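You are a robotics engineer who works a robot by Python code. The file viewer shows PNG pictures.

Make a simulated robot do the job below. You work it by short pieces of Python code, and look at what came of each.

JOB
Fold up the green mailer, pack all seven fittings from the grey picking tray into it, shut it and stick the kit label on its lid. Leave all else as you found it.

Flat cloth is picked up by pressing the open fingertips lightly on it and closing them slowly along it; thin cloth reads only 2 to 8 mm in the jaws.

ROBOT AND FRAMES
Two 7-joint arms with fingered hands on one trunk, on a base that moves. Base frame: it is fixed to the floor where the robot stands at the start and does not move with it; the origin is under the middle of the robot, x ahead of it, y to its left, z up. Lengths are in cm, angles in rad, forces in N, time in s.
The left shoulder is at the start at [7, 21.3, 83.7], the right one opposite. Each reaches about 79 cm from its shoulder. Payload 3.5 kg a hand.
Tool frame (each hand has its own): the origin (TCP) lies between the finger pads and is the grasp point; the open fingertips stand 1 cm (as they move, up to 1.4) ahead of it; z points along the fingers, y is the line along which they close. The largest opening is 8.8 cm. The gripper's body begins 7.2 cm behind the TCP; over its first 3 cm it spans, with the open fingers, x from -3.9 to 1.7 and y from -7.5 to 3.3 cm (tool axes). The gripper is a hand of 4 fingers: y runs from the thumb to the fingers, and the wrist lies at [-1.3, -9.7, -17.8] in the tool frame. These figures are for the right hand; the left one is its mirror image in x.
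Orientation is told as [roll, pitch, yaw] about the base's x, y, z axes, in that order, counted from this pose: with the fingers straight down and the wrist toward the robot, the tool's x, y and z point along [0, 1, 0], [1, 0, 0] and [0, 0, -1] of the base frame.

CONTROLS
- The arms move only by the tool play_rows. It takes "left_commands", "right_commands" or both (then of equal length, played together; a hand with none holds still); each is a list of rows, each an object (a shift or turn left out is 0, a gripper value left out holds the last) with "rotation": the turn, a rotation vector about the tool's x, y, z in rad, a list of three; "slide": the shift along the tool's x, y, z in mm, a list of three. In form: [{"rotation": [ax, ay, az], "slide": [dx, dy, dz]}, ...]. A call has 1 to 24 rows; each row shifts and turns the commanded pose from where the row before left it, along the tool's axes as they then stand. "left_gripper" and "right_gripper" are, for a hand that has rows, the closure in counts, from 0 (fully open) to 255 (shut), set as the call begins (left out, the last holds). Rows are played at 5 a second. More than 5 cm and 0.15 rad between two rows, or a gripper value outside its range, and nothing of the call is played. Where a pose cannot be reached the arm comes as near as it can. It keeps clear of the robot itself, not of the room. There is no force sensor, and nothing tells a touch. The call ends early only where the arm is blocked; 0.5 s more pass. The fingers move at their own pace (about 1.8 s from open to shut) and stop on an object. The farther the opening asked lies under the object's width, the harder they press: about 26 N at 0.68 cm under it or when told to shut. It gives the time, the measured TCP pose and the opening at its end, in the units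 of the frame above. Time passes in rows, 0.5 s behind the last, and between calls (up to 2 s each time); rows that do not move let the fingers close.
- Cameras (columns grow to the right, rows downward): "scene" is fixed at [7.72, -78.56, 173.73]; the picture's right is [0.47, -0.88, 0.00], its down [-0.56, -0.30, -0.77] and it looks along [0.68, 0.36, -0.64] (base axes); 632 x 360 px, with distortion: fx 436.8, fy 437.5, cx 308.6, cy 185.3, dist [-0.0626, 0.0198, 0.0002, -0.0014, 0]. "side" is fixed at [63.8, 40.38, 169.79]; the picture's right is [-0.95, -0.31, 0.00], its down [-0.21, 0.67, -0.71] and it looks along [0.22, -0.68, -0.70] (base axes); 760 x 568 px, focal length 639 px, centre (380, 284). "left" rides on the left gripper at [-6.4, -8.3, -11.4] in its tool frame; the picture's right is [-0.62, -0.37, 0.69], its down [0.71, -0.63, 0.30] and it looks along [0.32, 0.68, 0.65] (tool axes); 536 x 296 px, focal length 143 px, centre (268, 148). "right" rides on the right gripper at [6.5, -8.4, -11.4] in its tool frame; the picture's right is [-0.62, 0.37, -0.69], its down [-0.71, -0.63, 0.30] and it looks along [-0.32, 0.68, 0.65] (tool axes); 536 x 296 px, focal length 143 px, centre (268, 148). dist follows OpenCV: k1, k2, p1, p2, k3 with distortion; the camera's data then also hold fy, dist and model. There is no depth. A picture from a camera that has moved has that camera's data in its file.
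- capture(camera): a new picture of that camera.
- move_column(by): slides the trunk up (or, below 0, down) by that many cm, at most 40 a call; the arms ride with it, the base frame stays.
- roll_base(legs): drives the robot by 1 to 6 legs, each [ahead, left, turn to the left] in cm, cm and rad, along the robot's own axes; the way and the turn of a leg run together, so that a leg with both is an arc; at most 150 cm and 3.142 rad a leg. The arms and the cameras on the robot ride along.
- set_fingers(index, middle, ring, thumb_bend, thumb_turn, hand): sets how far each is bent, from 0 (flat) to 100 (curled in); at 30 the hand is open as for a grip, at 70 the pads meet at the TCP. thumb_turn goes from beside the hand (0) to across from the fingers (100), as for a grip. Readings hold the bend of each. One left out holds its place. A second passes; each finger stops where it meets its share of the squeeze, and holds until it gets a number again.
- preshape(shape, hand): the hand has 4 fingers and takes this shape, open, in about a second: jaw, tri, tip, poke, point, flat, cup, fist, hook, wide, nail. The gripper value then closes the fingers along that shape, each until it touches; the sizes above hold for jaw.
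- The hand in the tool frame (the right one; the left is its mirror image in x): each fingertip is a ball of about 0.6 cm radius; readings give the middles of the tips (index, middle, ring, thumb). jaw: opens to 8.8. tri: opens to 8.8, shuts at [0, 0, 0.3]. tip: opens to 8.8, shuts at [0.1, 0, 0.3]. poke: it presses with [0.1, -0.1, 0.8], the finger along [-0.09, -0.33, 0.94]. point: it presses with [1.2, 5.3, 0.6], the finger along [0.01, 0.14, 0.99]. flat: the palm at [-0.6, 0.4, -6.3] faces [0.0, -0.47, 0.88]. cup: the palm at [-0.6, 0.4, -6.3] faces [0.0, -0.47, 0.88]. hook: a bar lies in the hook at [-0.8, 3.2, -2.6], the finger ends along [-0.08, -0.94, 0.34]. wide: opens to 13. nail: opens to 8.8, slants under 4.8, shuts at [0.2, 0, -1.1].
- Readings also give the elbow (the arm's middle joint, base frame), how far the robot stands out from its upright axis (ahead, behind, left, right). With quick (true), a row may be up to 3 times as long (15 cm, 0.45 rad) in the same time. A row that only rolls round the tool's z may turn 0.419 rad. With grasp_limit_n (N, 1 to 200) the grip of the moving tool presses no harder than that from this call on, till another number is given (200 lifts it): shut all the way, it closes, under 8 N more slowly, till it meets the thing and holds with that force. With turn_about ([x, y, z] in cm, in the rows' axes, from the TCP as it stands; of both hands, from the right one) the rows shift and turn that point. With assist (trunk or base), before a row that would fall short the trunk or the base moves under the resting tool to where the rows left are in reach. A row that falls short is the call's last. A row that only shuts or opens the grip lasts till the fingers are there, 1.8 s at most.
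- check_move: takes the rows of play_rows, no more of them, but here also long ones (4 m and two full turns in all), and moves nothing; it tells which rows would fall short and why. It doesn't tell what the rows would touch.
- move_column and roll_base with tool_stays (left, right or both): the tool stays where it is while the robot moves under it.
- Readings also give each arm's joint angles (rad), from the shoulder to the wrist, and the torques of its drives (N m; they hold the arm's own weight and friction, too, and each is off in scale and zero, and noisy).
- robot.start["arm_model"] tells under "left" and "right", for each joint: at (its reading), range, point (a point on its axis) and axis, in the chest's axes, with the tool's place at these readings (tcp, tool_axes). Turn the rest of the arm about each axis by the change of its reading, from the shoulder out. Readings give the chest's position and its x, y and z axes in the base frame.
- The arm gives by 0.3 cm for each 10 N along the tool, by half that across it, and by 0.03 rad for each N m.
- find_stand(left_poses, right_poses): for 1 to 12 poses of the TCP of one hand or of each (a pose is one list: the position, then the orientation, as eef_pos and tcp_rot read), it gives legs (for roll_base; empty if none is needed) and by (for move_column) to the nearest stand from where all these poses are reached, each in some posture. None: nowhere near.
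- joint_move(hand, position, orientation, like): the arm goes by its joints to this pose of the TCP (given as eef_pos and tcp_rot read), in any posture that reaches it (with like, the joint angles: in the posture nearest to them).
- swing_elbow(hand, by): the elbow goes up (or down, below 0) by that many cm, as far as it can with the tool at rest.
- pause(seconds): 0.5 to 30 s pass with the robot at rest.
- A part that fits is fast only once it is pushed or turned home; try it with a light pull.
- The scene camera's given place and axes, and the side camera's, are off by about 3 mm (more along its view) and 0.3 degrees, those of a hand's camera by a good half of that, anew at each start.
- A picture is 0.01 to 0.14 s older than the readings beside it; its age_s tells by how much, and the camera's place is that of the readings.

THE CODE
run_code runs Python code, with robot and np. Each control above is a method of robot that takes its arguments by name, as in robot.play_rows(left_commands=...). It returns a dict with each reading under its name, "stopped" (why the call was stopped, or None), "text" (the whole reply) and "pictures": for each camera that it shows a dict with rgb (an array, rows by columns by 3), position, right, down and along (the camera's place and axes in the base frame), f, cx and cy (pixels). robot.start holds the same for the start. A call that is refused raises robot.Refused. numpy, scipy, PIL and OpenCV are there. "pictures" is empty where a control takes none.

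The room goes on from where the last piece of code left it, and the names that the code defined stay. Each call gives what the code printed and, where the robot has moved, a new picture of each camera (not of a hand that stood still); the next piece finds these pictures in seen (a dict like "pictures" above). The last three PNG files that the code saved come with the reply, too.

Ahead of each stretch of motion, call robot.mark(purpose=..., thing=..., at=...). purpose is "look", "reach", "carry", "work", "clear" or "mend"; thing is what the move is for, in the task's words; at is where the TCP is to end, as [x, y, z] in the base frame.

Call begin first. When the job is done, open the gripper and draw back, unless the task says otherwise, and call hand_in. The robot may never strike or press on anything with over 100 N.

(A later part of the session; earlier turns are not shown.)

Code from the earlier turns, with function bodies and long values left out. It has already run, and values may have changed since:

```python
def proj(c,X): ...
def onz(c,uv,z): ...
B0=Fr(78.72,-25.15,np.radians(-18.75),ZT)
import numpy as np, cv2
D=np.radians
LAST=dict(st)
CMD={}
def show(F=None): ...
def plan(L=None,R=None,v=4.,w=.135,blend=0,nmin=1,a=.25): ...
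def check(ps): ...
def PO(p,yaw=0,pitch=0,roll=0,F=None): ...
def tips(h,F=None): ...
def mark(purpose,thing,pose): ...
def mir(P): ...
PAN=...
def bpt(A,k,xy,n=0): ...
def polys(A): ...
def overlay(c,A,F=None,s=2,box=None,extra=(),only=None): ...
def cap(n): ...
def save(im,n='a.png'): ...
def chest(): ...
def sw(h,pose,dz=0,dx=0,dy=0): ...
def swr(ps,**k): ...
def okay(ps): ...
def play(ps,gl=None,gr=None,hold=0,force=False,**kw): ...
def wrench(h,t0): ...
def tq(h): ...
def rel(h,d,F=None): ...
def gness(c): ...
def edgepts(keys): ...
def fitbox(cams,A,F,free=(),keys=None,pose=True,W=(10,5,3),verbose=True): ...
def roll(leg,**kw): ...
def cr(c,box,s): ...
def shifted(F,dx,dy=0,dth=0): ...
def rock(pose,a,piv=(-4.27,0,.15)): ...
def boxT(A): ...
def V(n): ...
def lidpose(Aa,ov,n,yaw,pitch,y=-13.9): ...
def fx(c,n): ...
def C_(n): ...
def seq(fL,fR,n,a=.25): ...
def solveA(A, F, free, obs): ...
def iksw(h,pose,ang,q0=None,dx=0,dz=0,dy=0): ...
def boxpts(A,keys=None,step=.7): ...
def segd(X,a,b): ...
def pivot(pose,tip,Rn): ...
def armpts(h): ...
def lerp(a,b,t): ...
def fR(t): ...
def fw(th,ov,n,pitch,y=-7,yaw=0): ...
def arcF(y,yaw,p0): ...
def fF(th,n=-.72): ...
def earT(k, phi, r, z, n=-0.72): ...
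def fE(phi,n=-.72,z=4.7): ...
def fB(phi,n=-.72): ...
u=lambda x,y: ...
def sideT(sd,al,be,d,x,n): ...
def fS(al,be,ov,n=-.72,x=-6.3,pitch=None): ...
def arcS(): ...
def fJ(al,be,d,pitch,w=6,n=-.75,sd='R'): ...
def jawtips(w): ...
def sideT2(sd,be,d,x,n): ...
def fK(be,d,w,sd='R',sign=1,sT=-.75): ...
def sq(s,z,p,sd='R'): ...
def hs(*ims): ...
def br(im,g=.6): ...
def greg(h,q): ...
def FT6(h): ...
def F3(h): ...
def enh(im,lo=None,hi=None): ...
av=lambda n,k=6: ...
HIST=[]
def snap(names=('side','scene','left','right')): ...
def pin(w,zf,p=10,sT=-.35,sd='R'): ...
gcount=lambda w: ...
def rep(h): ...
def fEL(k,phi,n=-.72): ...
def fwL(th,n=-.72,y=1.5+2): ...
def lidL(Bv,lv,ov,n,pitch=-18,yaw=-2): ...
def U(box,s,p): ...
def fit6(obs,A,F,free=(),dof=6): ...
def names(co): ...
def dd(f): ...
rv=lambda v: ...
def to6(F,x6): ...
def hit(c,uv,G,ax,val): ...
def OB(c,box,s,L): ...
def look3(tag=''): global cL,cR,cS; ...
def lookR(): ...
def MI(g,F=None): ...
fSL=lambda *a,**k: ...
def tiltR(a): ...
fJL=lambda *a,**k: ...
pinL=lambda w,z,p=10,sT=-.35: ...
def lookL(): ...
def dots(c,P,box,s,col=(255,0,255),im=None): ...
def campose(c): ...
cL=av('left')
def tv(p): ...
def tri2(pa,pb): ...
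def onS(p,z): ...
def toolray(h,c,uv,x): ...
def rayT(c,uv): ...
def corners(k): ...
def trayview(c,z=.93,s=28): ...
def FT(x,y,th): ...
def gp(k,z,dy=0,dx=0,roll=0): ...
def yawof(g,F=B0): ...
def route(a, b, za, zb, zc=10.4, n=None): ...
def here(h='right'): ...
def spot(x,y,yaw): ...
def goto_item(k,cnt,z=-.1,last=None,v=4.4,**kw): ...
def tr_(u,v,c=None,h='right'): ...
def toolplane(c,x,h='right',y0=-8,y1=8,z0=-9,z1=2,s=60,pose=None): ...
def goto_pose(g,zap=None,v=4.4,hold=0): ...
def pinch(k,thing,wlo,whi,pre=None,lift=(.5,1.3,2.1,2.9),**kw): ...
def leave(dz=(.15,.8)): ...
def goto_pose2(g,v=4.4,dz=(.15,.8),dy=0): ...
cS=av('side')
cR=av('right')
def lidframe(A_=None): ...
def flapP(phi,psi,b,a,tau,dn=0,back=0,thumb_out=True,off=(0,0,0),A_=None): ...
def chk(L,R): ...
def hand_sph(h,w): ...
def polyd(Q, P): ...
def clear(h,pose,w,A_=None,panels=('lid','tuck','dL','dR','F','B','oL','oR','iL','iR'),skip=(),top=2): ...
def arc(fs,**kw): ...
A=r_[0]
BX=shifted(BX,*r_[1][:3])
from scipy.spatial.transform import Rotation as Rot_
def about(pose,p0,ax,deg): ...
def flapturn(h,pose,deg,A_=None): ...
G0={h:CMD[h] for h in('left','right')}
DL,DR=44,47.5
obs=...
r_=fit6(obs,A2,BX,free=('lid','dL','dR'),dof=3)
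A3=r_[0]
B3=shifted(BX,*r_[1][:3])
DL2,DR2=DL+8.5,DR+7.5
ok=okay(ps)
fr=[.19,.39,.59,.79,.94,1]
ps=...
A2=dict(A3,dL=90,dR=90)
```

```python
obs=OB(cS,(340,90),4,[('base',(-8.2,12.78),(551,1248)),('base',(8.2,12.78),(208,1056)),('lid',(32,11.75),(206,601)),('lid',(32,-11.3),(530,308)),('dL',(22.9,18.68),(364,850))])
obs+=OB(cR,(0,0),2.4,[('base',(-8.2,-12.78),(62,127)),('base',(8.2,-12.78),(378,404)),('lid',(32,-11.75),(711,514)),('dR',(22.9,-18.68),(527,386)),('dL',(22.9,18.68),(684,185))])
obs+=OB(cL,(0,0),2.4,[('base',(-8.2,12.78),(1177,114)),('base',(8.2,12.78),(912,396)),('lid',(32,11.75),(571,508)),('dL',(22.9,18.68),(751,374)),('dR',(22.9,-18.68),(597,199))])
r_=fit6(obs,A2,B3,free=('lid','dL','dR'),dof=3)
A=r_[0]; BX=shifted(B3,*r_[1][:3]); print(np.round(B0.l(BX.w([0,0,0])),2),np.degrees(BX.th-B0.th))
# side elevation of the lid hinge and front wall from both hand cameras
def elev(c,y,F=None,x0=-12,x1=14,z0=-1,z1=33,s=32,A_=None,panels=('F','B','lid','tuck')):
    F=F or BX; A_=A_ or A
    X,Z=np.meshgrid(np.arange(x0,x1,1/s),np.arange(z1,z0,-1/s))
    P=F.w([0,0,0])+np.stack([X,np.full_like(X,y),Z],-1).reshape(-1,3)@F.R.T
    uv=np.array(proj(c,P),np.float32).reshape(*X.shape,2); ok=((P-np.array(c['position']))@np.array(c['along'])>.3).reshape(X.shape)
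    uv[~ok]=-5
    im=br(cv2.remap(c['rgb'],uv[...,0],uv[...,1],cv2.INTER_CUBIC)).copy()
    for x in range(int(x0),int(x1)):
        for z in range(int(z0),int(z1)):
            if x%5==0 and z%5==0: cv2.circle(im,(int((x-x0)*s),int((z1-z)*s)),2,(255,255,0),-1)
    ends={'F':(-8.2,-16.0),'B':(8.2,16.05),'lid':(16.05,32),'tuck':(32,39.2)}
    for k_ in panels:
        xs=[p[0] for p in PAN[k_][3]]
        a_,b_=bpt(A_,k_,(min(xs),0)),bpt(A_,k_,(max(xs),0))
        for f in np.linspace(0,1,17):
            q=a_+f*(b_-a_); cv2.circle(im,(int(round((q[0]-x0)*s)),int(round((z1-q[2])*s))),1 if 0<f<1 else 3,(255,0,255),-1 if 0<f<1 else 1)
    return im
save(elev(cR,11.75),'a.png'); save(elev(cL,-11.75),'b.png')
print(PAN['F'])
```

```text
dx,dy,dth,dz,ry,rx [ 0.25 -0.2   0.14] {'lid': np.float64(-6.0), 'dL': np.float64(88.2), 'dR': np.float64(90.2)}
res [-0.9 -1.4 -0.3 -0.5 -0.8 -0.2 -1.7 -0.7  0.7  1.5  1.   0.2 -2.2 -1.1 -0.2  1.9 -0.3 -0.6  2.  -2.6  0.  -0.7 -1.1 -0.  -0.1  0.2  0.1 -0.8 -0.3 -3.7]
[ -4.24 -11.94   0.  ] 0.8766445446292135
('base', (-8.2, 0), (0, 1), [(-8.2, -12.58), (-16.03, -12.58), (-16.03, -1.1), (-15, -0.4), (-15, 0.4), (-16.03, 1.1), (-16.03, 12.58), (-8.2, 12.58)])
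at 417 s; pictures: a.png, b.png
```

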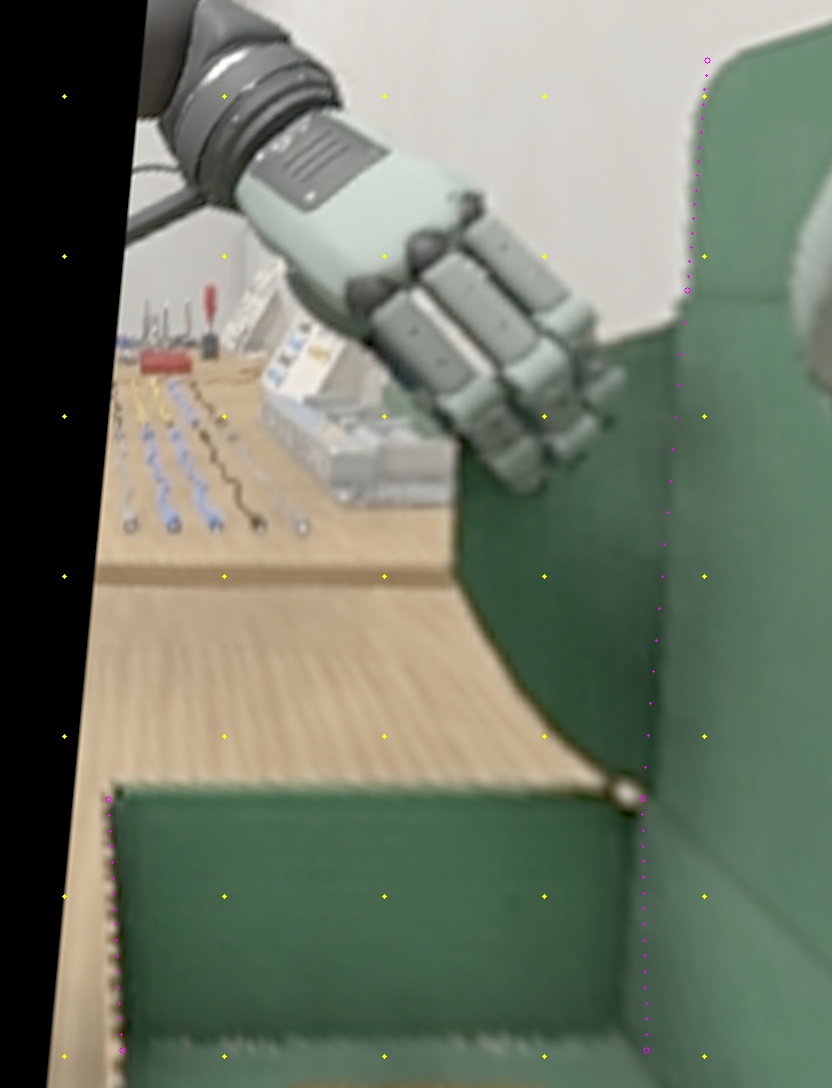

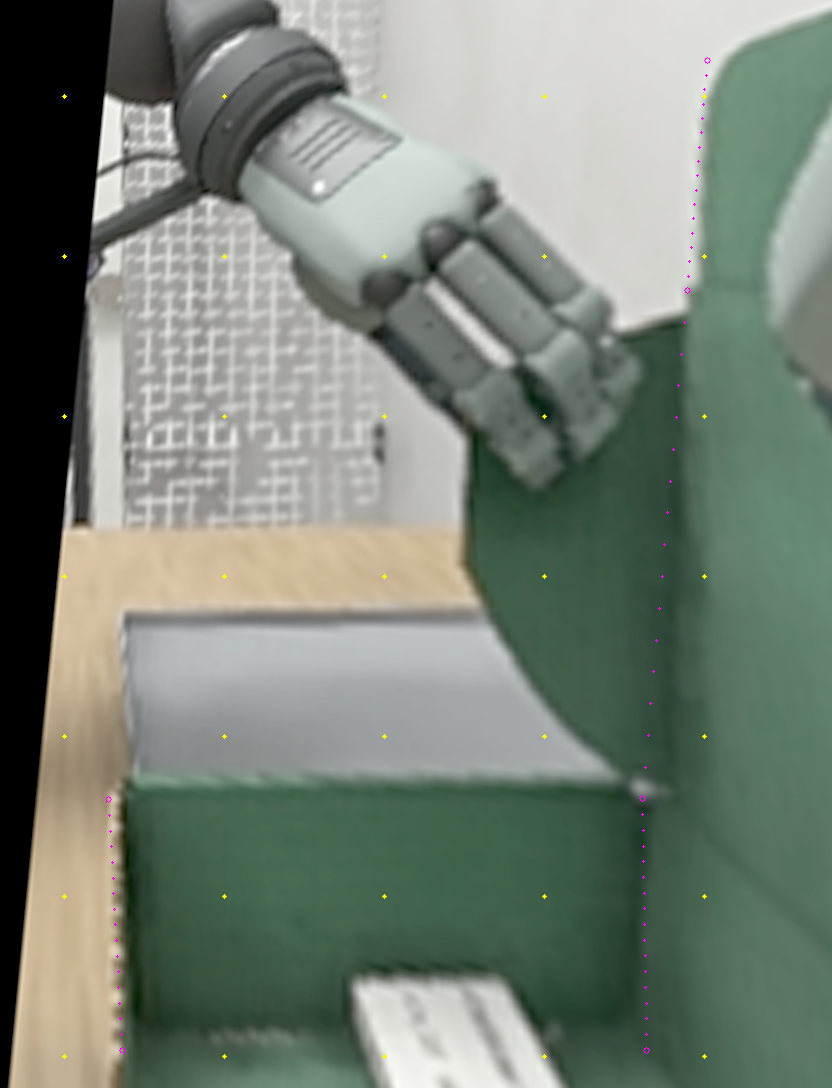

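```python
A.update(B=88,lid=-2)
def HH(A_=None): return bpt(A_ or A,'lid',(16.05,0))
LL=15.92
ev=lambda a:np.array([-np.sin(D(a)),0,np.cos(D(a))]); nv=lambda a:np.array([np.cos(D(a)),0,np.sin(D(a))]); EY=np.array([0,1.,0])
lam_of=lambda A_:A_['lid']+A_['B']-90
Aof=lambda lam,t:dict(A,lid=lam-A['B']+90,tuck=t)
print(np.round(HH(),2),np.round(bpt(Aof(20,50),'tuck',(39.2,0)),2),np.round(HH()+LL*ev(20)+7.2*ev(70),2))
def pinchP(lam,t,y,b=5.4,lag=0,back=0,tau=0):
    Th=lam+t; p=HH()+LL*ev(lam)+b*ev(Th)+y*EY
    yt=nv(Th-lag); zt=-np.cos(D(tau))*ev(Th-lag)-np.sin(D(tau))*EY
    return BX.w(p-back*zt),BX.R@np.c_[np.cross(yt,zt),yt,zt]
def vblock(lam,t,y,s=4.5,b=4.5,skew=0,back=0,r=.78):
    Th=lam+t; C_c=HH()+LL*ev(lam)
    f=C_c-s*ev(lam)+r*nv(lam); th=C_c+b*ev(Th)+r*nv(Th)
    d=f-th; dist=np.linalg.norm(d); yt=d/dist; zt=np.array([yt[2],0,-yt[0]]); R_=np.c_[np.cross(yt,zt),yt,zt]
    if skew:
        R_=Rot_.from_rotvec(nv(lam)*D(skew)).as_matrix()@R_
        dist=dist/np.sqrt(1-R_[1,1]**2)
    return (BX.w((f+th)/2+y*EY-(.3+back)*R_[:,2]),BX.R@R_),dist-1.26
def sub(P,n=24): return P if len(P)<=n else [P[int(round(i))] for i in np.linspace(0,len(P)-1,n)]
L0=lam_of(A)
def away(h,d): return CMD[h][0]-d*CMD[h][1][:,2],CMD[h][1]
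for tau in (0,15):
  for lag in (0,15):
    W=[away('left',5.5),(BX.w([2,8.5,33]),PO((0,0,0),-45,0,15,BX)[1]),pinchP(L0,0,5.5,back=5,tau=tau),pinchP(L0,0,5.5,tau=tau)]+[pinchP(L0,t,5.5,lag=lag*t/88,tau=tau) for t in(20,40,60,75,88)]
    ps=plan(W,None,v=12,w=.3); print('P',tau,lag,len(ps['left']),str(okay({'left':sub(ps['left'])}))[:200])
print(clear('left',pinchP(L0,88,5.5),.3,Aof(L0,88),skip=[('tuck','*')],top=3))
for s,b,skew in((4.5,4.5,0),(5.3,4.3,0),(4.5,4.5,20),(5.3,4.3,20)):
    W=[away('right',5.5),(BX.w([3,-14,33]),PO((0,0,0),45,-10,-15,BX)[1]),vblock(L0,95,-5,s,b,skew,back=4)[0]]+[vblock(l,95,-5,s,b,skew)[0] for l in(L0,15,30,45,60,75,90)]
    ps=plan(None,W,v=12,w=.3); print('V',s,b,skew,round(vblock(L0,95,-5,s,b,skew)[1],2),len(ps['right']),str(okay({'right':sub(ps['right'])}))[:300])
```

```text
[8.47 0.   8.05] [-3.75  0.   25.5 ] [-3.74  0.   25.47]
P 0 0 15 (False, 'left hand would fall short: row 11, 12, 13, 14, 15 (row 11: joint 4, 5 at its end (1 is at the shoulder); short by 0.8 cm and 0.122 rad; the last pose is in reach with the trunk moved by -40.
P 0 15 14 (False, 'left hand would fall short: row 11, 12, 13, 14 (row 11: joint 4, 5 at its end (1 is at the shoulder); short by 1.2 cm and 0.175 rad; the last pose is in reach with the trunk moved by -35.0 cm
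P 15 0 15 (False, 'left hand would fall short: row 11, 12, 13, 14, 15 (row 11: joint 4 at its end (1 is at the shoulder); short by 0.9 cm and 0.14 rad; another posture of the arm reaches the last pose; with ass
P 15 15 14 (False, 'left hand would fall short: row 11, 12, 13, 14 (row 11: joint 4 at its end (1 is at the shoulder); short by 1.3 cm and 0.192 rad; another posture of the arm reaches the last pose; with assist
[(4.4, 'dL', 'rT'), (4.4, 'lid', 'iT'), (4.4, 'lid', 'mT')]
V 4.5 4.5 0 5.97 16 (False, "right hand would fall short: row 13, 14, 15, 16 (row 13: the arm would meet the robot's body; short by 4.2 cm and 0.279 rad; no clear posture reaches the last pose from here; it does with the base -10.0 cm ahead and 0.0 to the left; it does with the tool turned by [0.175, 0.14, 0.14] rad ab
V 5.3 4.3 0 6.41 17 (False, "right hand would fall short: row 13, 14, 15, 16, 17 (row 13: the arm would meet the robot's body; short by 2.5 cm and 0.175 rad; no clear posture reaches the last pose from here; it does with the base -7.1 cm ahead and 7.1 to the left; it does with the tool turned by [0.087, 0.244, 0.0] rad
V 4.5 4.5 20 6.17 17 (False, "right hand would fall short: row 14, 15, 16, 17 (row 14: the arm can't take that pose from this posture; short by 2.0 cm and 0.14 rad; another posture of the arm reaches the last pose; with assist the robot looks for a place from which the rows are in reach)")
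V 5.3 4.3 20 6.67 17 (False, 'right hand would fall short: row 14, 15, 16, 17 (row 14: joint 2, 5 at its end (1 is at the shoulder); short by 0.4 cm and 0.017 rad; another posture of the arm reaches the last pose; with assist the robot looks for a place from which the rows are in reach)')
at 417 s; pictures: scene, side
```

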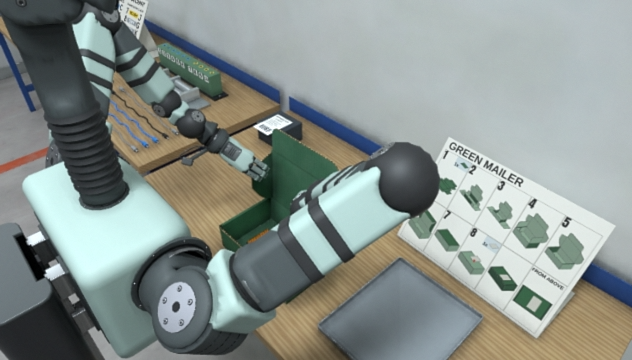

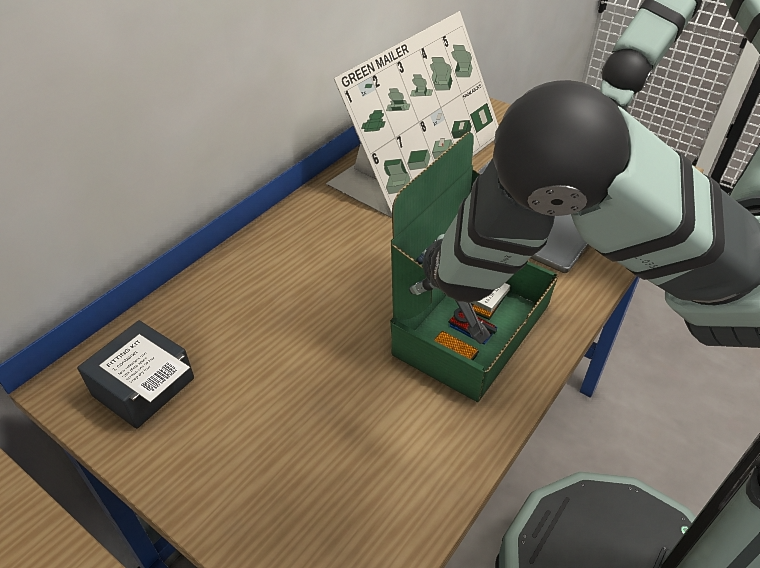

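```python
cS=av('side',12); cC=av('scene',12)
save(cv2.resize(cS['rgb'][310:440,65:205],None,fx=8,fy=8,interpolation=cv2.INTER_CUBIC),'a.png')
save(cv2.resize(cC['rgb'][100:155,245:315],None,fx=14,fy=14,interpolation=cv2.INTER_CUBIC),'b.png')
c_=HIST[-4]['left']
print([round(h['t']) for h in HIST[-6:]])
save(br(cv2.resize(c_['rgb'][225:296,275:365],None,fx=11,fy=11,interpolation=cv2.INTER_CUBIC)),'c.png')
```

```text
[404, 407, 410, 411, 416, 417]
at 417 s; pictures: a.png, b.png, c.png
```

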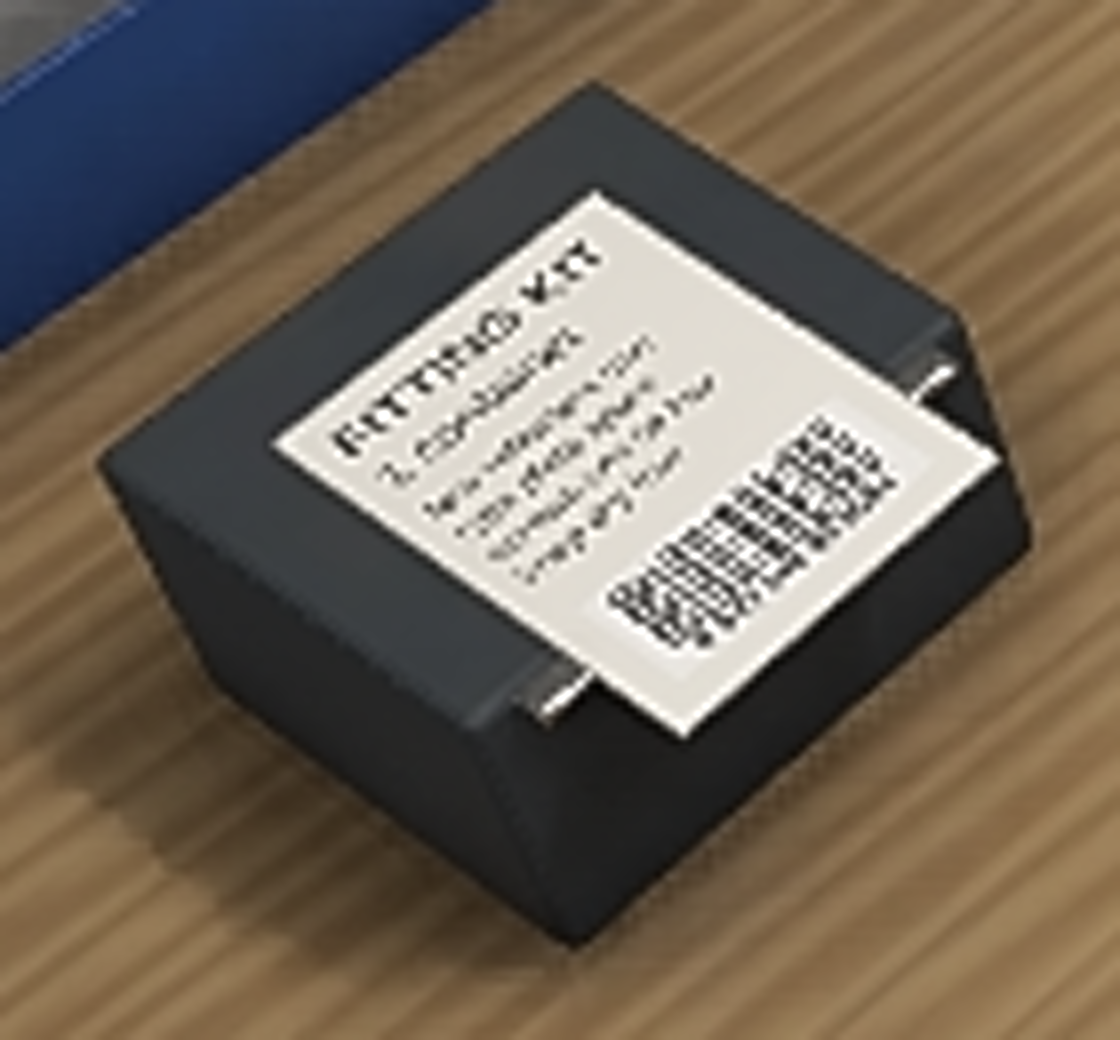

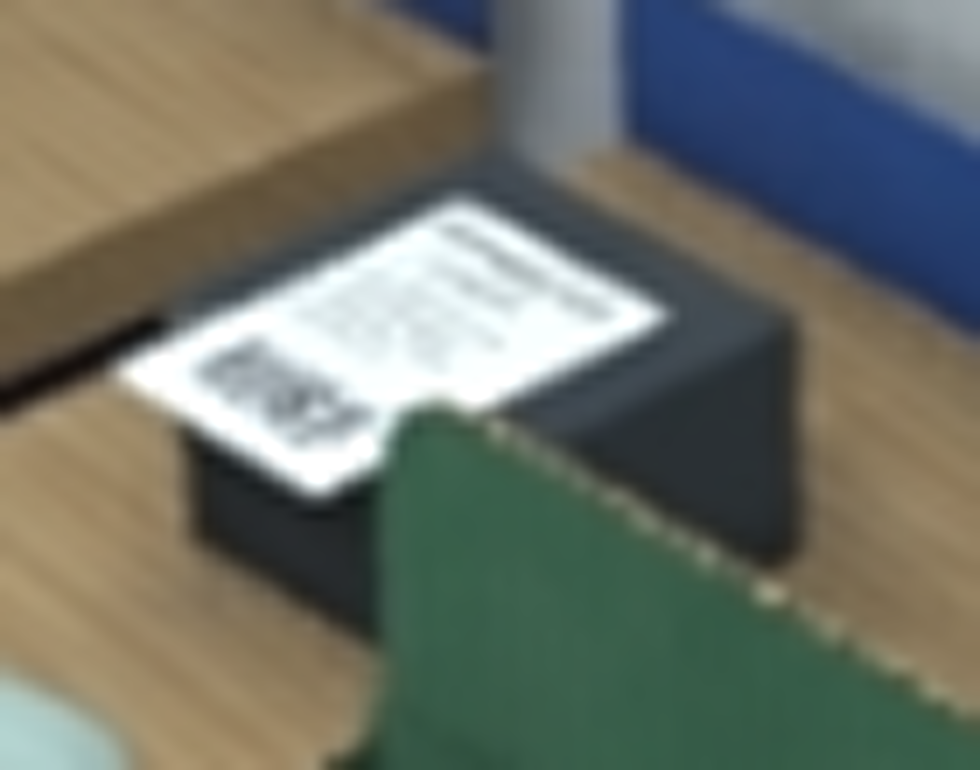

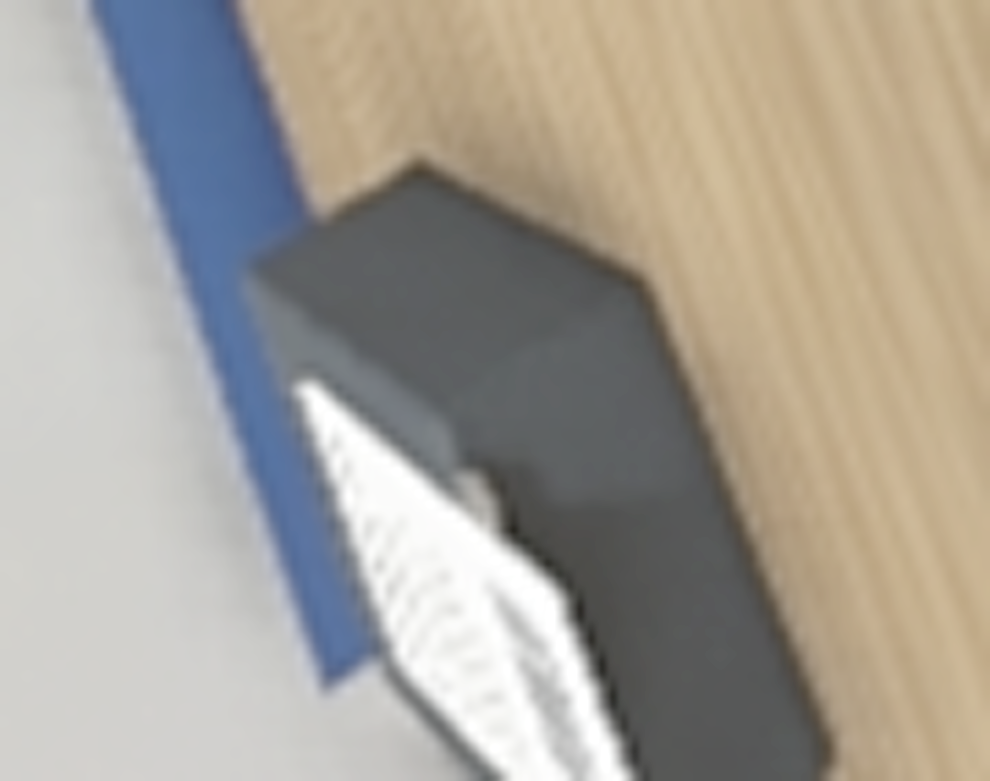

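```python
def tri(L):
    # L: list of (camera,(u,v)); least-squares meeting point via projection
    from scipy.optimize import least_squares
    x0=onz(L[0][0],L[0][1],B0.w([0,0,8])[2])
    f=lambda X:np.concatenate([np.array(proj(c,np.array([X]))).ravel()-np.array(uv) for c,uv in L])
    r=least_squares(f,np.array(x0).ravel()); return r.x,r.fun
sp=lambda X,Y:(65+X/8-.44,310+Y/8-.44); cp_=lambda X,Y:(245+X/14-.46,100+Y/14-.46)
LAB={}
for nm,a_,b_ in [('FL',(685,738),(116,373)),('FR',(1000,458),(318,498)),('BL',(273,443),(460,197)),('BR',(597,190),(670,316))]:
    X,res=tri([(cS,sp(*a_)),(cC,cp_(*b_))]); LAB[nm]=B0.l(X); print(nm,np.round(B0.l(X),2),np.round(res,1))
for nm,a_,b_ in [('top back right',(597,80),(795,318)),('top back left',(98,462),(497,150)),('bottom front left',(577,950),(196,538))]:
    X,res=tri([(cS,sp(*a_)),(cC,cp_(*b_))]); print(nm,np.round(B0.l(X),2),np.round(res,1))
zl=np.mean([v[2] for v in LAB.values()])
for nm,a_ in [('top front left',(470,735)),('top front right',(962,315)),('peel left',(543,718)),('peel right',(953,372))]: print(nm,np.round(B0.l(np.array(onz(cS,sp(*a_),B0.w([0,0,zl-.2])[2])).ravel()),2))
for nm,a_ in [('bfl',(577,950)),('bfr',(1033,540)),('bbl',(215,683))]: print(nm,np.round(B0.l(np.array(onz(cS,sp(*a_),B0.w([0,0,0])[2])).ravel()),2))
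```

```text
FL [23.06 33.82  7.46] [-0.1 -0.2 -0.3  0.4]
FR [23.37 26.14  7.44] [-0.  -0.  -0.1  0.1]
BL [34.46 34.19  7.72] [-0.1 -0.1 -0.2  0.3]
BR [34.82 26.42  7.56] [-0.  -0.1 -0.1  0.2]
top back right [37.33 24.47  7.41] [ 0.   0.   0.  -0.1]
top back left [37.37 36.24  7.05] [-0.1 -0.2 -0.3  0.4]
bottom front left [26.51 35.92  0.02] [-0.1 -0.2 -0.3  0.4]
top front left [26.27 36.06  7.35]
top front right [26.71 24.18  7.35]
peel left [25.52 35.04  7.35]
peel right [25.75 25.23  7.35]
bfl [26.49 35.92  0.  ]
bfr [26.93 24.14  0.  ]
bbl [37.32 36.26  0.  ]
at 417 s; pictures: none, as the robot has not moved
```

```python
def emu(P,dx,dy,dz=0): 
    d=B0.R@np.array([dx,dy,dz],float); return [(p[0]-d,p[1]) for p in P]
def test(h,W,dx,dy,dz=0,first=()):
    W=list(first)+emu(W,dx,dy,dz); ps=plan(W if h=='left' else None,W if h=='right' else None,v=14,w=.3)
    ok,tx=okay({h:sub(ps[h])}); return 'ok' if ok else f"/{min(24,len(ps[h]))} "+tx[tx.find('row'):][:95]
LY=2.0
def labP(p,pitch=63,yaw=LY,F=None): return PO(p,yaw,pitch,0,F or B0)
print(np.round(B0.R.T@labP((0,0,0))[1],2))
```

```text
[[-0.03  0.45  0.89]
 [ 1.    0.02  0.03]
 [ 0.    0.89 -0.45]]
at 417 s; pictures: none, as the robot has not moved
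```

```python
def Pseq(y=6.5,tau=0,lag=0,tmax=85):
    return [(BX.w([2,8.5,33]),PO((0,0,0),-45,0,15,BX)[1]),pinchP(L0,0,y,back=5,tau=tau),pinchP(L0,0,y,tau=tau)]+[pinchP(L0,t,y,lag=lag*t/tmax,tau=tau) for t in(20,40,60,75,tmax)]
def Vseq(y=-3.5,s=5.3,b=4.3,skew=0):
    return [(BX.w([3,-14,33]),PO((0,0,0),45,-10,-15,BX)[1]),vblock(L0,95,y,s,b,skew,back=4)[0]]+[vblock(l,95,y,s,b,skew)[0] for l in(L0,15,30,45,60,71)]+[PO((-7,y,7.8),skew*.8,12,0,BX)]
for dx,dy in((-4,0),(-7,0),(-4,7),(-7,7),(-4,12),(-7,12)):
    print(dx,dy,'P',test('left',Pseq(),dx,dy,first=[away('left',5.5)]))
    for sk in(0,20): print('     V',sk,test('right',Vseq(skew=sk),dx,dy,first=[away('right',5.5)]))
```

```text
-4 0 P /15 row 11, 12, 13, 14, 15 (row 11: the arm would meet the robot's body; short by 0.3 cm and 0.07 r
     V 0 /16 row 8, 9, 10, 14, 15, 16 (row 8: the arm would meet the robot's body; short by 1.7 cm and 0.122
     V 20 ok
-7 0 P /15 row 12, 13, 14, 15 (row 12: the arm can't take that pose from this posture; short by 1.1 cm and
     V 0 /16 row 8, 9, 10, 11, 12, 13, 14, 15, 16 (row 8: joint 2 at its end (1 is at the shoulder); short b
     V 20 /16 row 9 (row 9: the arm is stretched; short by 3.1 cm and 0.244 rad; another posture of the arm r
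-4 7 P /15 row 12, 13, 14, 15 (row 12: the arm can't take that pose from this posture; short by 1.5 cm and
     V 0 /16 row 9, 14, 15 (row 9: the arm is stretched; short by 0.5 cm and 0.035 rad; another posture of t
     V 20 ok
-7 7 P /15 row 12, 13, 14, 15 (row 12: joint 5 at its end (1 is at the shoulder); short by 1.1 cm and 0.20
     V 0 /16 row 9, 14, 15 (row 9: the arm is stretched; short by 2.6 cm and 0.192 rad; another posture of t
     V 20 /16 row 9 (row 9: the arm is stretched; short by 1.4 cm and 0.105 rad; another posture of the arm r
-4 12 P /15 row 11, 12, 13, 14, 15 (row 11: the arm would meet the robot's body; short by 0.4 cm and 0.07 r
     V 0 /16 row 14, 15 (row 14: the arm would meet the robot's body; short by 1.1 cm and 0.087 rad; another
     V 20 ok
-7 12 P /15 row 12, 13, 14, 15 (row 12: the arm would meet the robot's body; short by 1.4 cm and 0.279 rad;
     V 0 /16 row 9 (row 9: the arm is stretched; short by 1.6 cm and 0.122 rad; another posture of the arm r
     V 20 /16 row 9 (row 9: the arm is stretched; short by 0.7 cm and 0.052 rad; another posture of the arm r
at 417 s; pictures: scene, side
```

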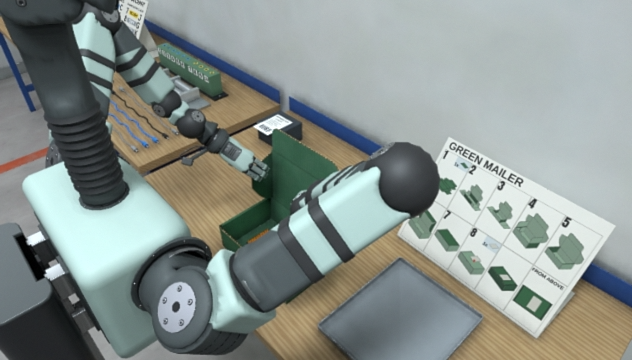

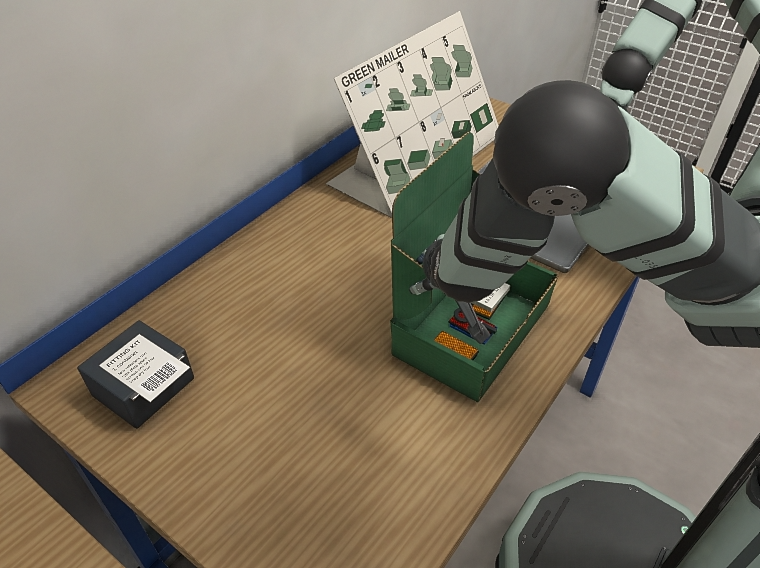

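```python
def test(h,W,dx,dy,dz=0,first=(),full=False):
    W=list(first)+emu(W,dx,dy,dz); ps=plan(W if h=='left' else None,W if h=='right' else None,v=9,w=.17)
    ok,tx=okay({h:sub(ps[h])}); return 'ok' if ok else f"/{min(24,len(ps[h]))} "+tx[tx.find('row'):][:400 if full else 100]
for dx,dy in((-4,7),(-4,12)):
  for tau in(0,20,35,50):
    for lag in(0,20):
        print(dx,dy,tau,lag,test('left',Pseq(7.5,tau,lag),dx,dy,first=[away('left',5.5)]))
print({h:np.round(B0.l(np.array(LAST[h+'_elbow'])),1) for h in('left','right')})
am=robot.start['arm_model']['left']; print(am)
```

```text
-4 7 0 0 /24 row 18, 19, 20, 21, 22, 23, 24 (row 18: the arm would meet the robot's body; short by 0.6 cm and 0.1
-4 7 0 20 /23 row 19, 20, 21, 22, 23 (row 19: the arm would meet the robot's body; short by 0.6 cm and 0.087 rad; 
-4 7 20 0 ok
-4 7 20 20 /24 row 20 (row 20: the arm would meet the robot's body; short by 0.5 cm and 0.07 rad; another posture o
-4 7 35 0 ok
-4 7 35 20 ok
-4 7 50 0 ok
-4 7 50 20 ok
-4 12 0 0 /24 row 18, 19, 20, 21, 22, 23, 24 (row 18: the arm would meet the robot's body; short by 0.7 cm and 0.1
-4 12 0 20 /23 row 19, 20, 21, 22, 23 (row 19: the arm would meet the robot's body; short by 0.7 cm and 0.105 rad; 
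-4 12 20 0 /24 row 22, 23, 24 (row 22: joint 6 at its end (1 is at the shoulder); short by 0.7 cm and 0.122 rad; an
-4 12 20 20 ok
-4 12 35 0 ok
-4 12 35 20 ok
-4 12 50 0 ok
-4 12 50 20 ok
{'left': array([-22.5,  18.5,  59.4]), 'right': array([-15.4, -51.6,  55.8])}
{'at': [2.88887, -0.18082, 0.26599, 0.84439, 0.4955, -1.36397, -0.18064], 'range': [[-1.15192, 2.96706], [-0.40143, 2.56563], [-2.56563, 2.56563], [0.03491, 2.51327], [-1.46608, 1.46608], [-2.00713, 2.00713], [-3.00197, 3.00197]], 'point': [[6.81, 14.64, 0.01], [6.81, 21.38, 0.01], [8.96, 19.8, 8.45], [16.67, 15.36, 27.31], [34.3, 8.56, 39.24], [40.74, 9.83, 42.26], [44.07, 9.83, 37.88]], 'axis': [[0.0, -1.0, 0.0011], [-0.9688, 0.0003, 0.2478], [-0.2438, 0.1787, -0.9532], [0.2976, 0.9492, 0.1018], [-0.4309, 0.0384, 0.9016], [0.1432, -0.9835, 0.1103], [-0.6046, 0.0013, 0.7965]], 'slides': [False, False, False, False, False, False, False], 'tcp': [50.49, 8.54, 24.52], 'tool_axes': [[0.0, 1.0, -0.0017], [1.0, 0.0, 0.0035], [0.0035, -0.0017, -1.0]]}
at 417 s; pictures: scene, side
```

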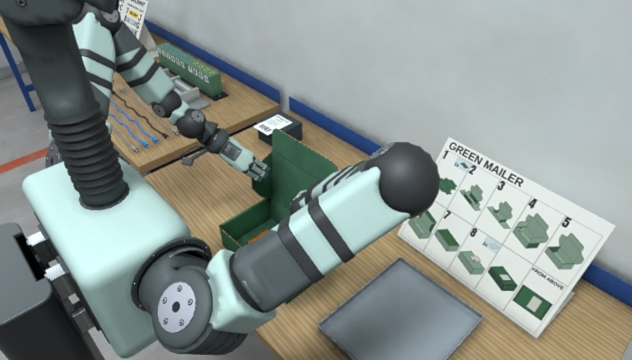

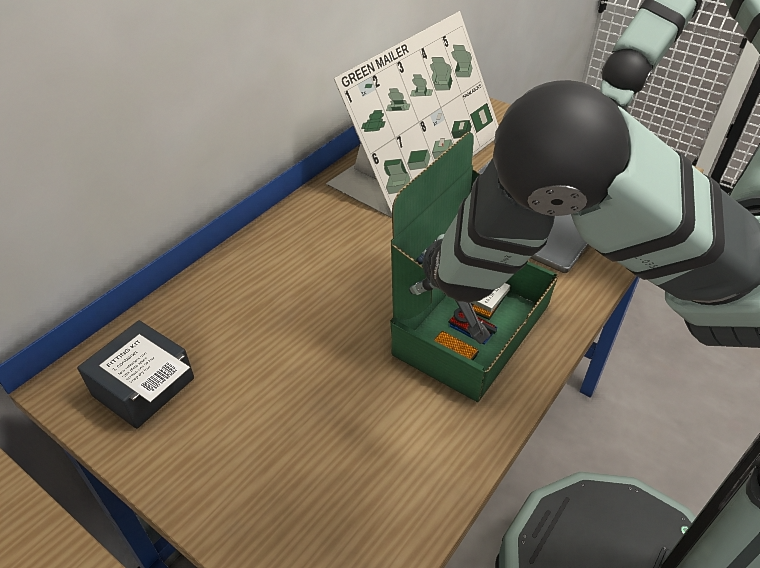

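```python
for tau in(30,40,50):
    print('P',tau,test('left',Pseq(6.5,tau,0),0,0,first=[away('left',5.5)]))
for y in(-3.5,-6):
  for sk in(20,30,40): print('V',y,sk,test('right',Vseq(y,skew=sk),0,0,first=[away('right',5.5)]))
def Lseq(pitch=63):
    return [(BX.w([-2,22,22]),PO((0,0,0),-45,30,0,BX)[1]),labP((17,30,10.5),pitch),labP((24.3,30,7.5),pitch),labP((20,28,14),pitch),labP((5,10,16),pitch),PO((-4.5,-2,13.5),0,pitch,0,BX),PO((-5,-2,10),0,pitch,0,BX),PO((-9,-2,11),0,pitch,0,BX),PO((0,-2,13),-20,20,0,BX)]
for dx,dy,dz in((0,12,0),(0,16,0),(3,16,0),(-4,12,-10),(-4,16,0),(-4,12,-20),(0,20,0)):
    print('label',dx,dy,dz,test('left',Lseq(),dx,dy,dz,first=[away('left',5.5)]))
```

```text
P 30 ok
P 40 ok
P 50 ok
V -3.5 20 /24 row 21, 22, 23, 24 (row 21: the arm would meet the robot's body; short by 1.2 cm and 0.087 rad; anot
V -3.5 30 ok
V -3.5 40 ok
V -6 20 /24 row 21, 22, 23, 24 (row 21: the arm would meet the robot's body; short by 1.2 cm and 0.087 rad; anot
V -6 30 /24 row 22, 23, 24 (row 22: joint 5, 7 at its end (1 is at the shoulder); short by 0.5 cm and 0.035 rad;
V -6 40 ok
label 0 12 0 /24 row 16, 17, 18, 19, 20, 21, 22, 23, 24 (row 16: joint 5, 7 at its end (1 is at the shoulder); short 
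label 0 16 0 /24 row 6, 7, 8, 16, 17, 18, 19, 20, 21, 22, 23, 24 (row 6: joint 4 at its end (1 is at the shoulder); s
label 3 16 0 /24 row 5, 6, 7, 8, 9, 15, 16, 17, 18, 19, 20, 21, 22, 23, 24 (row 5: joint 4 at its end (1 is at the sh
label -4 12 -10 /24 row 16, 17, 18, 19, 20, 21, 22, 23, 24 (row 16: joint 5, 7 at its end (1 is at the shoulder); short 
label -4 16 0 /24 row 16, 17, 18, 19, 20, 21, 22, 23, 24 (row 16: joint 5, 7 at its end (1 is at the shoulder); short 
label -4 12 -20 /24 row 15, 16, 17, 18, 19, 20, 21, 22, 23, 24 (row 15: joint 5, 7 at its end (1 is at the shoulder); sh
label 0 20 0 /24 row 6, 7, 8, 15, 16, 17, 18, 19, 20, 21, 22, 23, 24 (row 6: joint 4 at its end (1 is at the shoulder
at 417 s; pictures: scene, side
```

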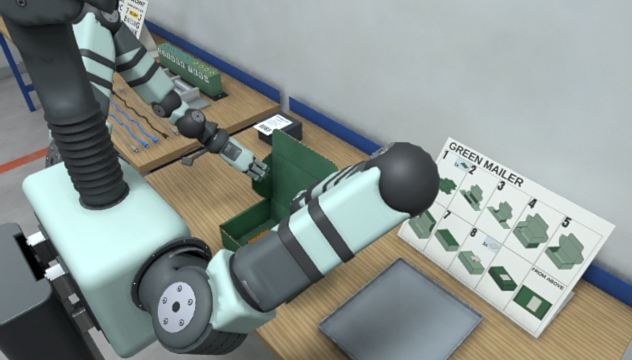

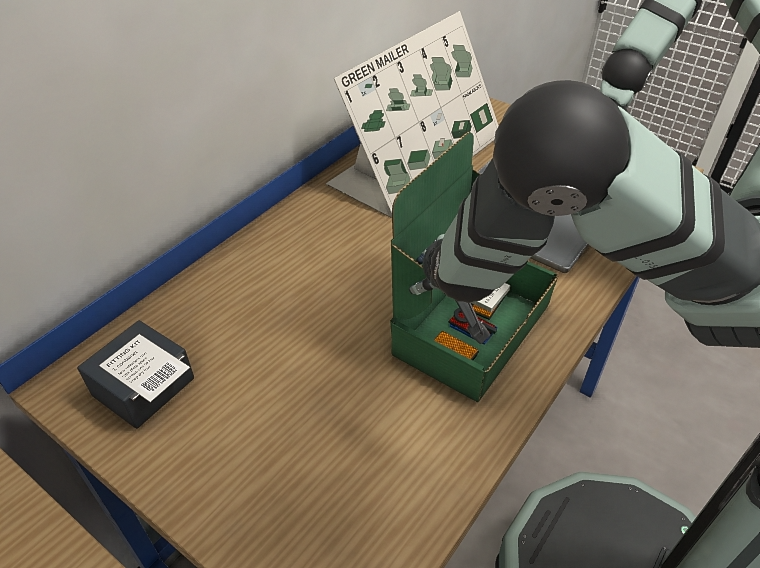

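```python
PY,PT_=6.0,35
VS=dict(s=5.3,b=4.3,skew=37); VY=-4.5
vp,vw=vblock(L0,99,VY,**VS); print('V width',vw,np.round(BX.l(vp[0]),1))
Vwait=(BX.w([9.5,-19.5,25.5]),vp[1])
print('wait',clear('right',Vwait,vw))
WL=[away('left',5.0),(BX.w([1.5,10,31]),Rot_.from_rotvec([0,0,D(-50)]).as_matrix()@pinchP(L0,0,PY,tau=PT_)[1]),(BX.w([6.5,10,34.5]),Rot_.from_rotvec([0,0,D(-15)]).as_matrix()@pinchP(L0,0,PY,tau=PT_)[1]),pinchP(L0,0,PY,back=4.5,tau=PT_),pinchP(L0,0,PY,tau=PT_)]
a5=away('right',5.0)
WR=[a5,(BX.w([-.5,-16,25]),lerp(a5,Vwait,.35)[1]),(BX.w([3,-20,25.5]),lerp(a5,Vwait,.7)[1]),(BX.w([7,-20,25.5]),lerp(a5,Vwait,.92)[1]),Vwait]
ps=plan(WL,WR,v=4,blend=2)
for l,r in zip(ps['left'],ps['right']): print(np.round(BX.l(l[0]),1),clear('left',l,3,top=1),np.round(BX.l(r[0]),1),clear('right',r,vw,top=1))
print(len(ps['left']),okay(ps))
for t in(0,30,60,85,96): print(t,clear('left',pinchP(L0,t,PY,tau=PT_),.3,Aof(L0,t),skip=[('tuck','*')]),clear('left',pinchP(L0,t,PY,tau=PT_),3,Aof(L0,t),skip=[('tuck','*')],top=1))
print(test('left',Pseq(PY,PT_,0,96),0,0,first=[away('left',5.5)]),test('right',Vseq(VY,**VS),0,0,first=[away('right',5.5)]))
```

```text
V width 7.026737274538087 [ 7.8 -4.6 21.6]
wait [(5.2, 'dR', 'iT'), (5.2, 'lid', 'iT')]
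[ 3.1 11.9 20.1] [(1.3, 'dL', 'rT')] [  3.  -10.9  20. ] [(2.6, 'dR', 'tT')]
[ 2.2 11.8 21.3] [(1.2, 'dL', 'tT')] [  2.2 -10.8  21. ] [(2.5, 'dR', 'tT')]
[ 1.  11.7 23. ] [(2.0, 'dL', 'tT')] [  1.1 -10.7  22.4] [(2.8, 'dR', 'tT')]
[ 0.6 11.6 23.9] [(2.7, 'dL', 'tT')] [  0.4 -11.   23.5] [(3.9, 'dR', 'tT')]
[ 0.7 11.5 24.5] [(3.0, 'dL', 'tT')] [  0.2 -11.7  23.8] [(3.9, 'dR', 'mT')]
[ 0.8 11.3 25.2] [(3.5, 'dL', 'tT')] [  0.1 -12.6  24. ] [(3.2, 'dR', 'mT')]
[ 0.9 11.2 25.9] [(4.0, 'dL', 'tT')] [ -0.1 -13.5  24.3] [(2.6, 'dR', 'rT')]
[ 1.  11.  26.6] [(4.6, 'dL', 'rT')] [ -0.2 -14.3  24.5] [(2.2, 'dR', 'rT')]
[ 1.1 10.8 27.3] [(4.5, 'tuck', 'rP')] [ -0.4 -15.2  24.8] [(2.2, 'dR', 'mT')]
[ 1.1 10.7 28.1] [(3.9, 'tuck', 'rP')] [ -0.4 -16.   25. ] [(2.4, 'dR', 'mT')]
[ 1.2 10.5 28.8] [(3.4, 'tuck', 'rP')] [  0.1 -16.7  25.1] [(2.5, 'dR', 'iT')]
[ 1.3 10.3 29.5] [(3.0, 'tuck', 'rP')] [  0.6 -17.3  25.2] [(2.7, 'dR', 'iT')]
[ 1.4 10.2 30.2] [(2.7, 'tuck', 'rP')] [  1.2 -17.9  25.2] [(3.0, 'dR', 'iT')]
[ 1.6 10.  30.9] [(2.5, 'tuck', 'rP')] [  1.7 -18.6  25.3] [(3.4, 'dR', 'iT')]
[ 2.4 10.  31.7] [(2.4, 'tuck', 'rP')] [  2.3 -19.2  25.4] [(4.0, 'dR', 'iT')]
[ 3.5 10.  32.4] [(2.2, 'tuck', 'rD')] [  2.9 -19.8  25.5] [(4.5, 'dR', 'iT')]
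[ 4.6 10.  33.2] [(2.1, 'tuck', 'rD')] [  3.7 -20.   25.5] [(4.8, 'dR', 'iT')]
[ 5.7 10.  34. ] [(1.7, 'tuck', 'rT')] [  4.7 -20.   25.5] [(4.8, 'dR', 'iT')]
[ 7.1  9.7 34.2] [(1.2, 'tuck', 'rT')] [  5.7 -20.   25.5] [(4.9, 'dR', 'iT')]
[ 8.7  9.1 33.6] [(0.7, 'tuck', 'rT')] [  6.7 -20.   25.5] [(4.9, 'dR', 'iT')]
[ 9.8  8.5 32.8] [(1.1, 'tuck', 'rT')] [  7.6 -19.9  25.5] [(4.9, 'dR', 'iT')]
[10.1  7.3 31.2] [(1.4, 'tuck', 'iT')] [  8.5 -19.7  25.5] [(5.0, 'dR', 'iT')]
[10.   6.5 30. ] [(1.4, 'tuck', 'iT')] [  9.1 -19.6  25.5] [(5.1, 'dR', 'iT')]
[10.   6.  29.3] [(1.4, 'tuck', 'iT')] [  9.5 -19.5  25.5] [(5.2, 'dR', 'iT')]
24 (True, 'every row is in reach')
0 [(3.1, 'lid', 'rT'), (3.9, 'lid', 'mT')] [(3.6, 'lid', 'rT')]
30 [(3.1, 'lid', 'rT'), (3.9, 'lid', 'mT')] [(3.6, 'lid', 'rT')]
60 [(3.1, 'lid', 'rT'), (3.9, 'lid', 'mT')] [(3.6, 'lid', 'rT')]
85 [(3.0, 'dL', 'tP'), (3.2, 'dL', 'tK')] [(3.0, 'dL', 'tP')]
96 [(2.4, 'dL', 'p1'), (2.6, 'dL', 'tK')] [(2.4, 'dL', 'p1')]
ok ok
at 417 s; pictures: scene, side
```

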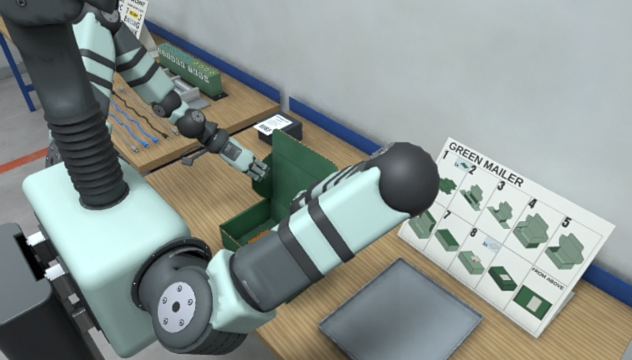

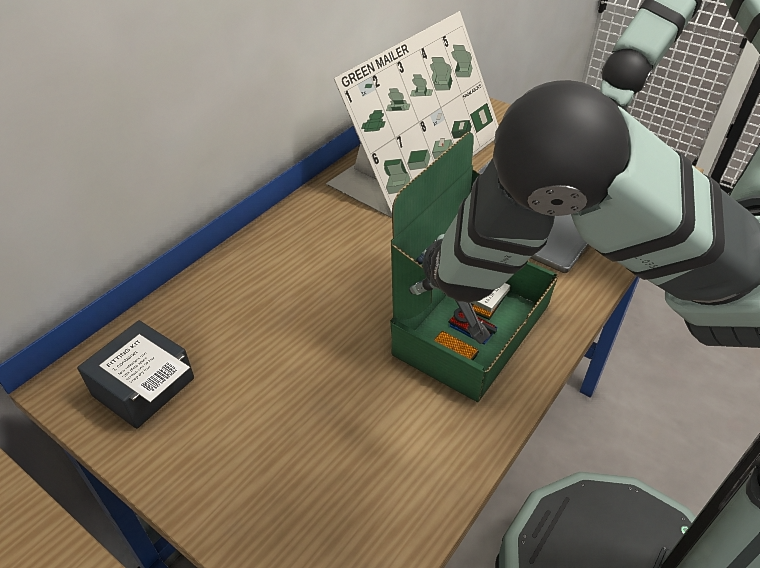

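```python
WL[2]=(BX.w([6.5,10.3,35.3]),WL[2][1]); WL[3]=pinchP(L0,0,PY,back=5.6,tau=PT_)
ps=plan(WL,WR,v=4.4,w=.143,blend=2)
print(len(ps['left']),min(clear('left',l,3,top=1) for l in ps['left']))
mark('reach','front tuck of the mailer lid',ps['left'][-1])
play(ps,gr=gcount(7.0))
show(BX); print(LAST['right_fingertips'])
look3()
save(overlay(cS,A,BX,4,(340,90,580,410)),'a.png'); save(br(overlay(cR,A,BX,2.4)),'b.png'); save(br(overlay(cL,A,BX,2.4)),'c.png')
```

```text
23 [(1.2, 'dL', 'tT')]
l [10.11  5.99 29.28] rpy [-35.2   4.1   0.2] w 3.0  err [ 0.15 -0.01 -0.03] [-0.2  0.1  0.2] q [ 2.68  0.51  0.17  2.07 -0.07 -0.07  0.05]
r [  9.72 -19.74  25.43] rpy [50.4 38.8 34.2] w 6.76  err [ 0.22 -0.24 -0.07] [0.  0.2 0.2] q [ 2.02  0.42  0.73  1.18  0.48 -1.2  -0.37]
 base [-45.2  -19.35] -0.5 chest 40.6 stopped None t 422.7
[[0.45, 4.07, 0.31], [-1.0, 3.97, 0.3], [-2.28, 4.04, 0.06], [0.03, -4.16, 0.19]]
at 423 s; pictures: scene, right, left, side, a.png, b.png, c.png
```

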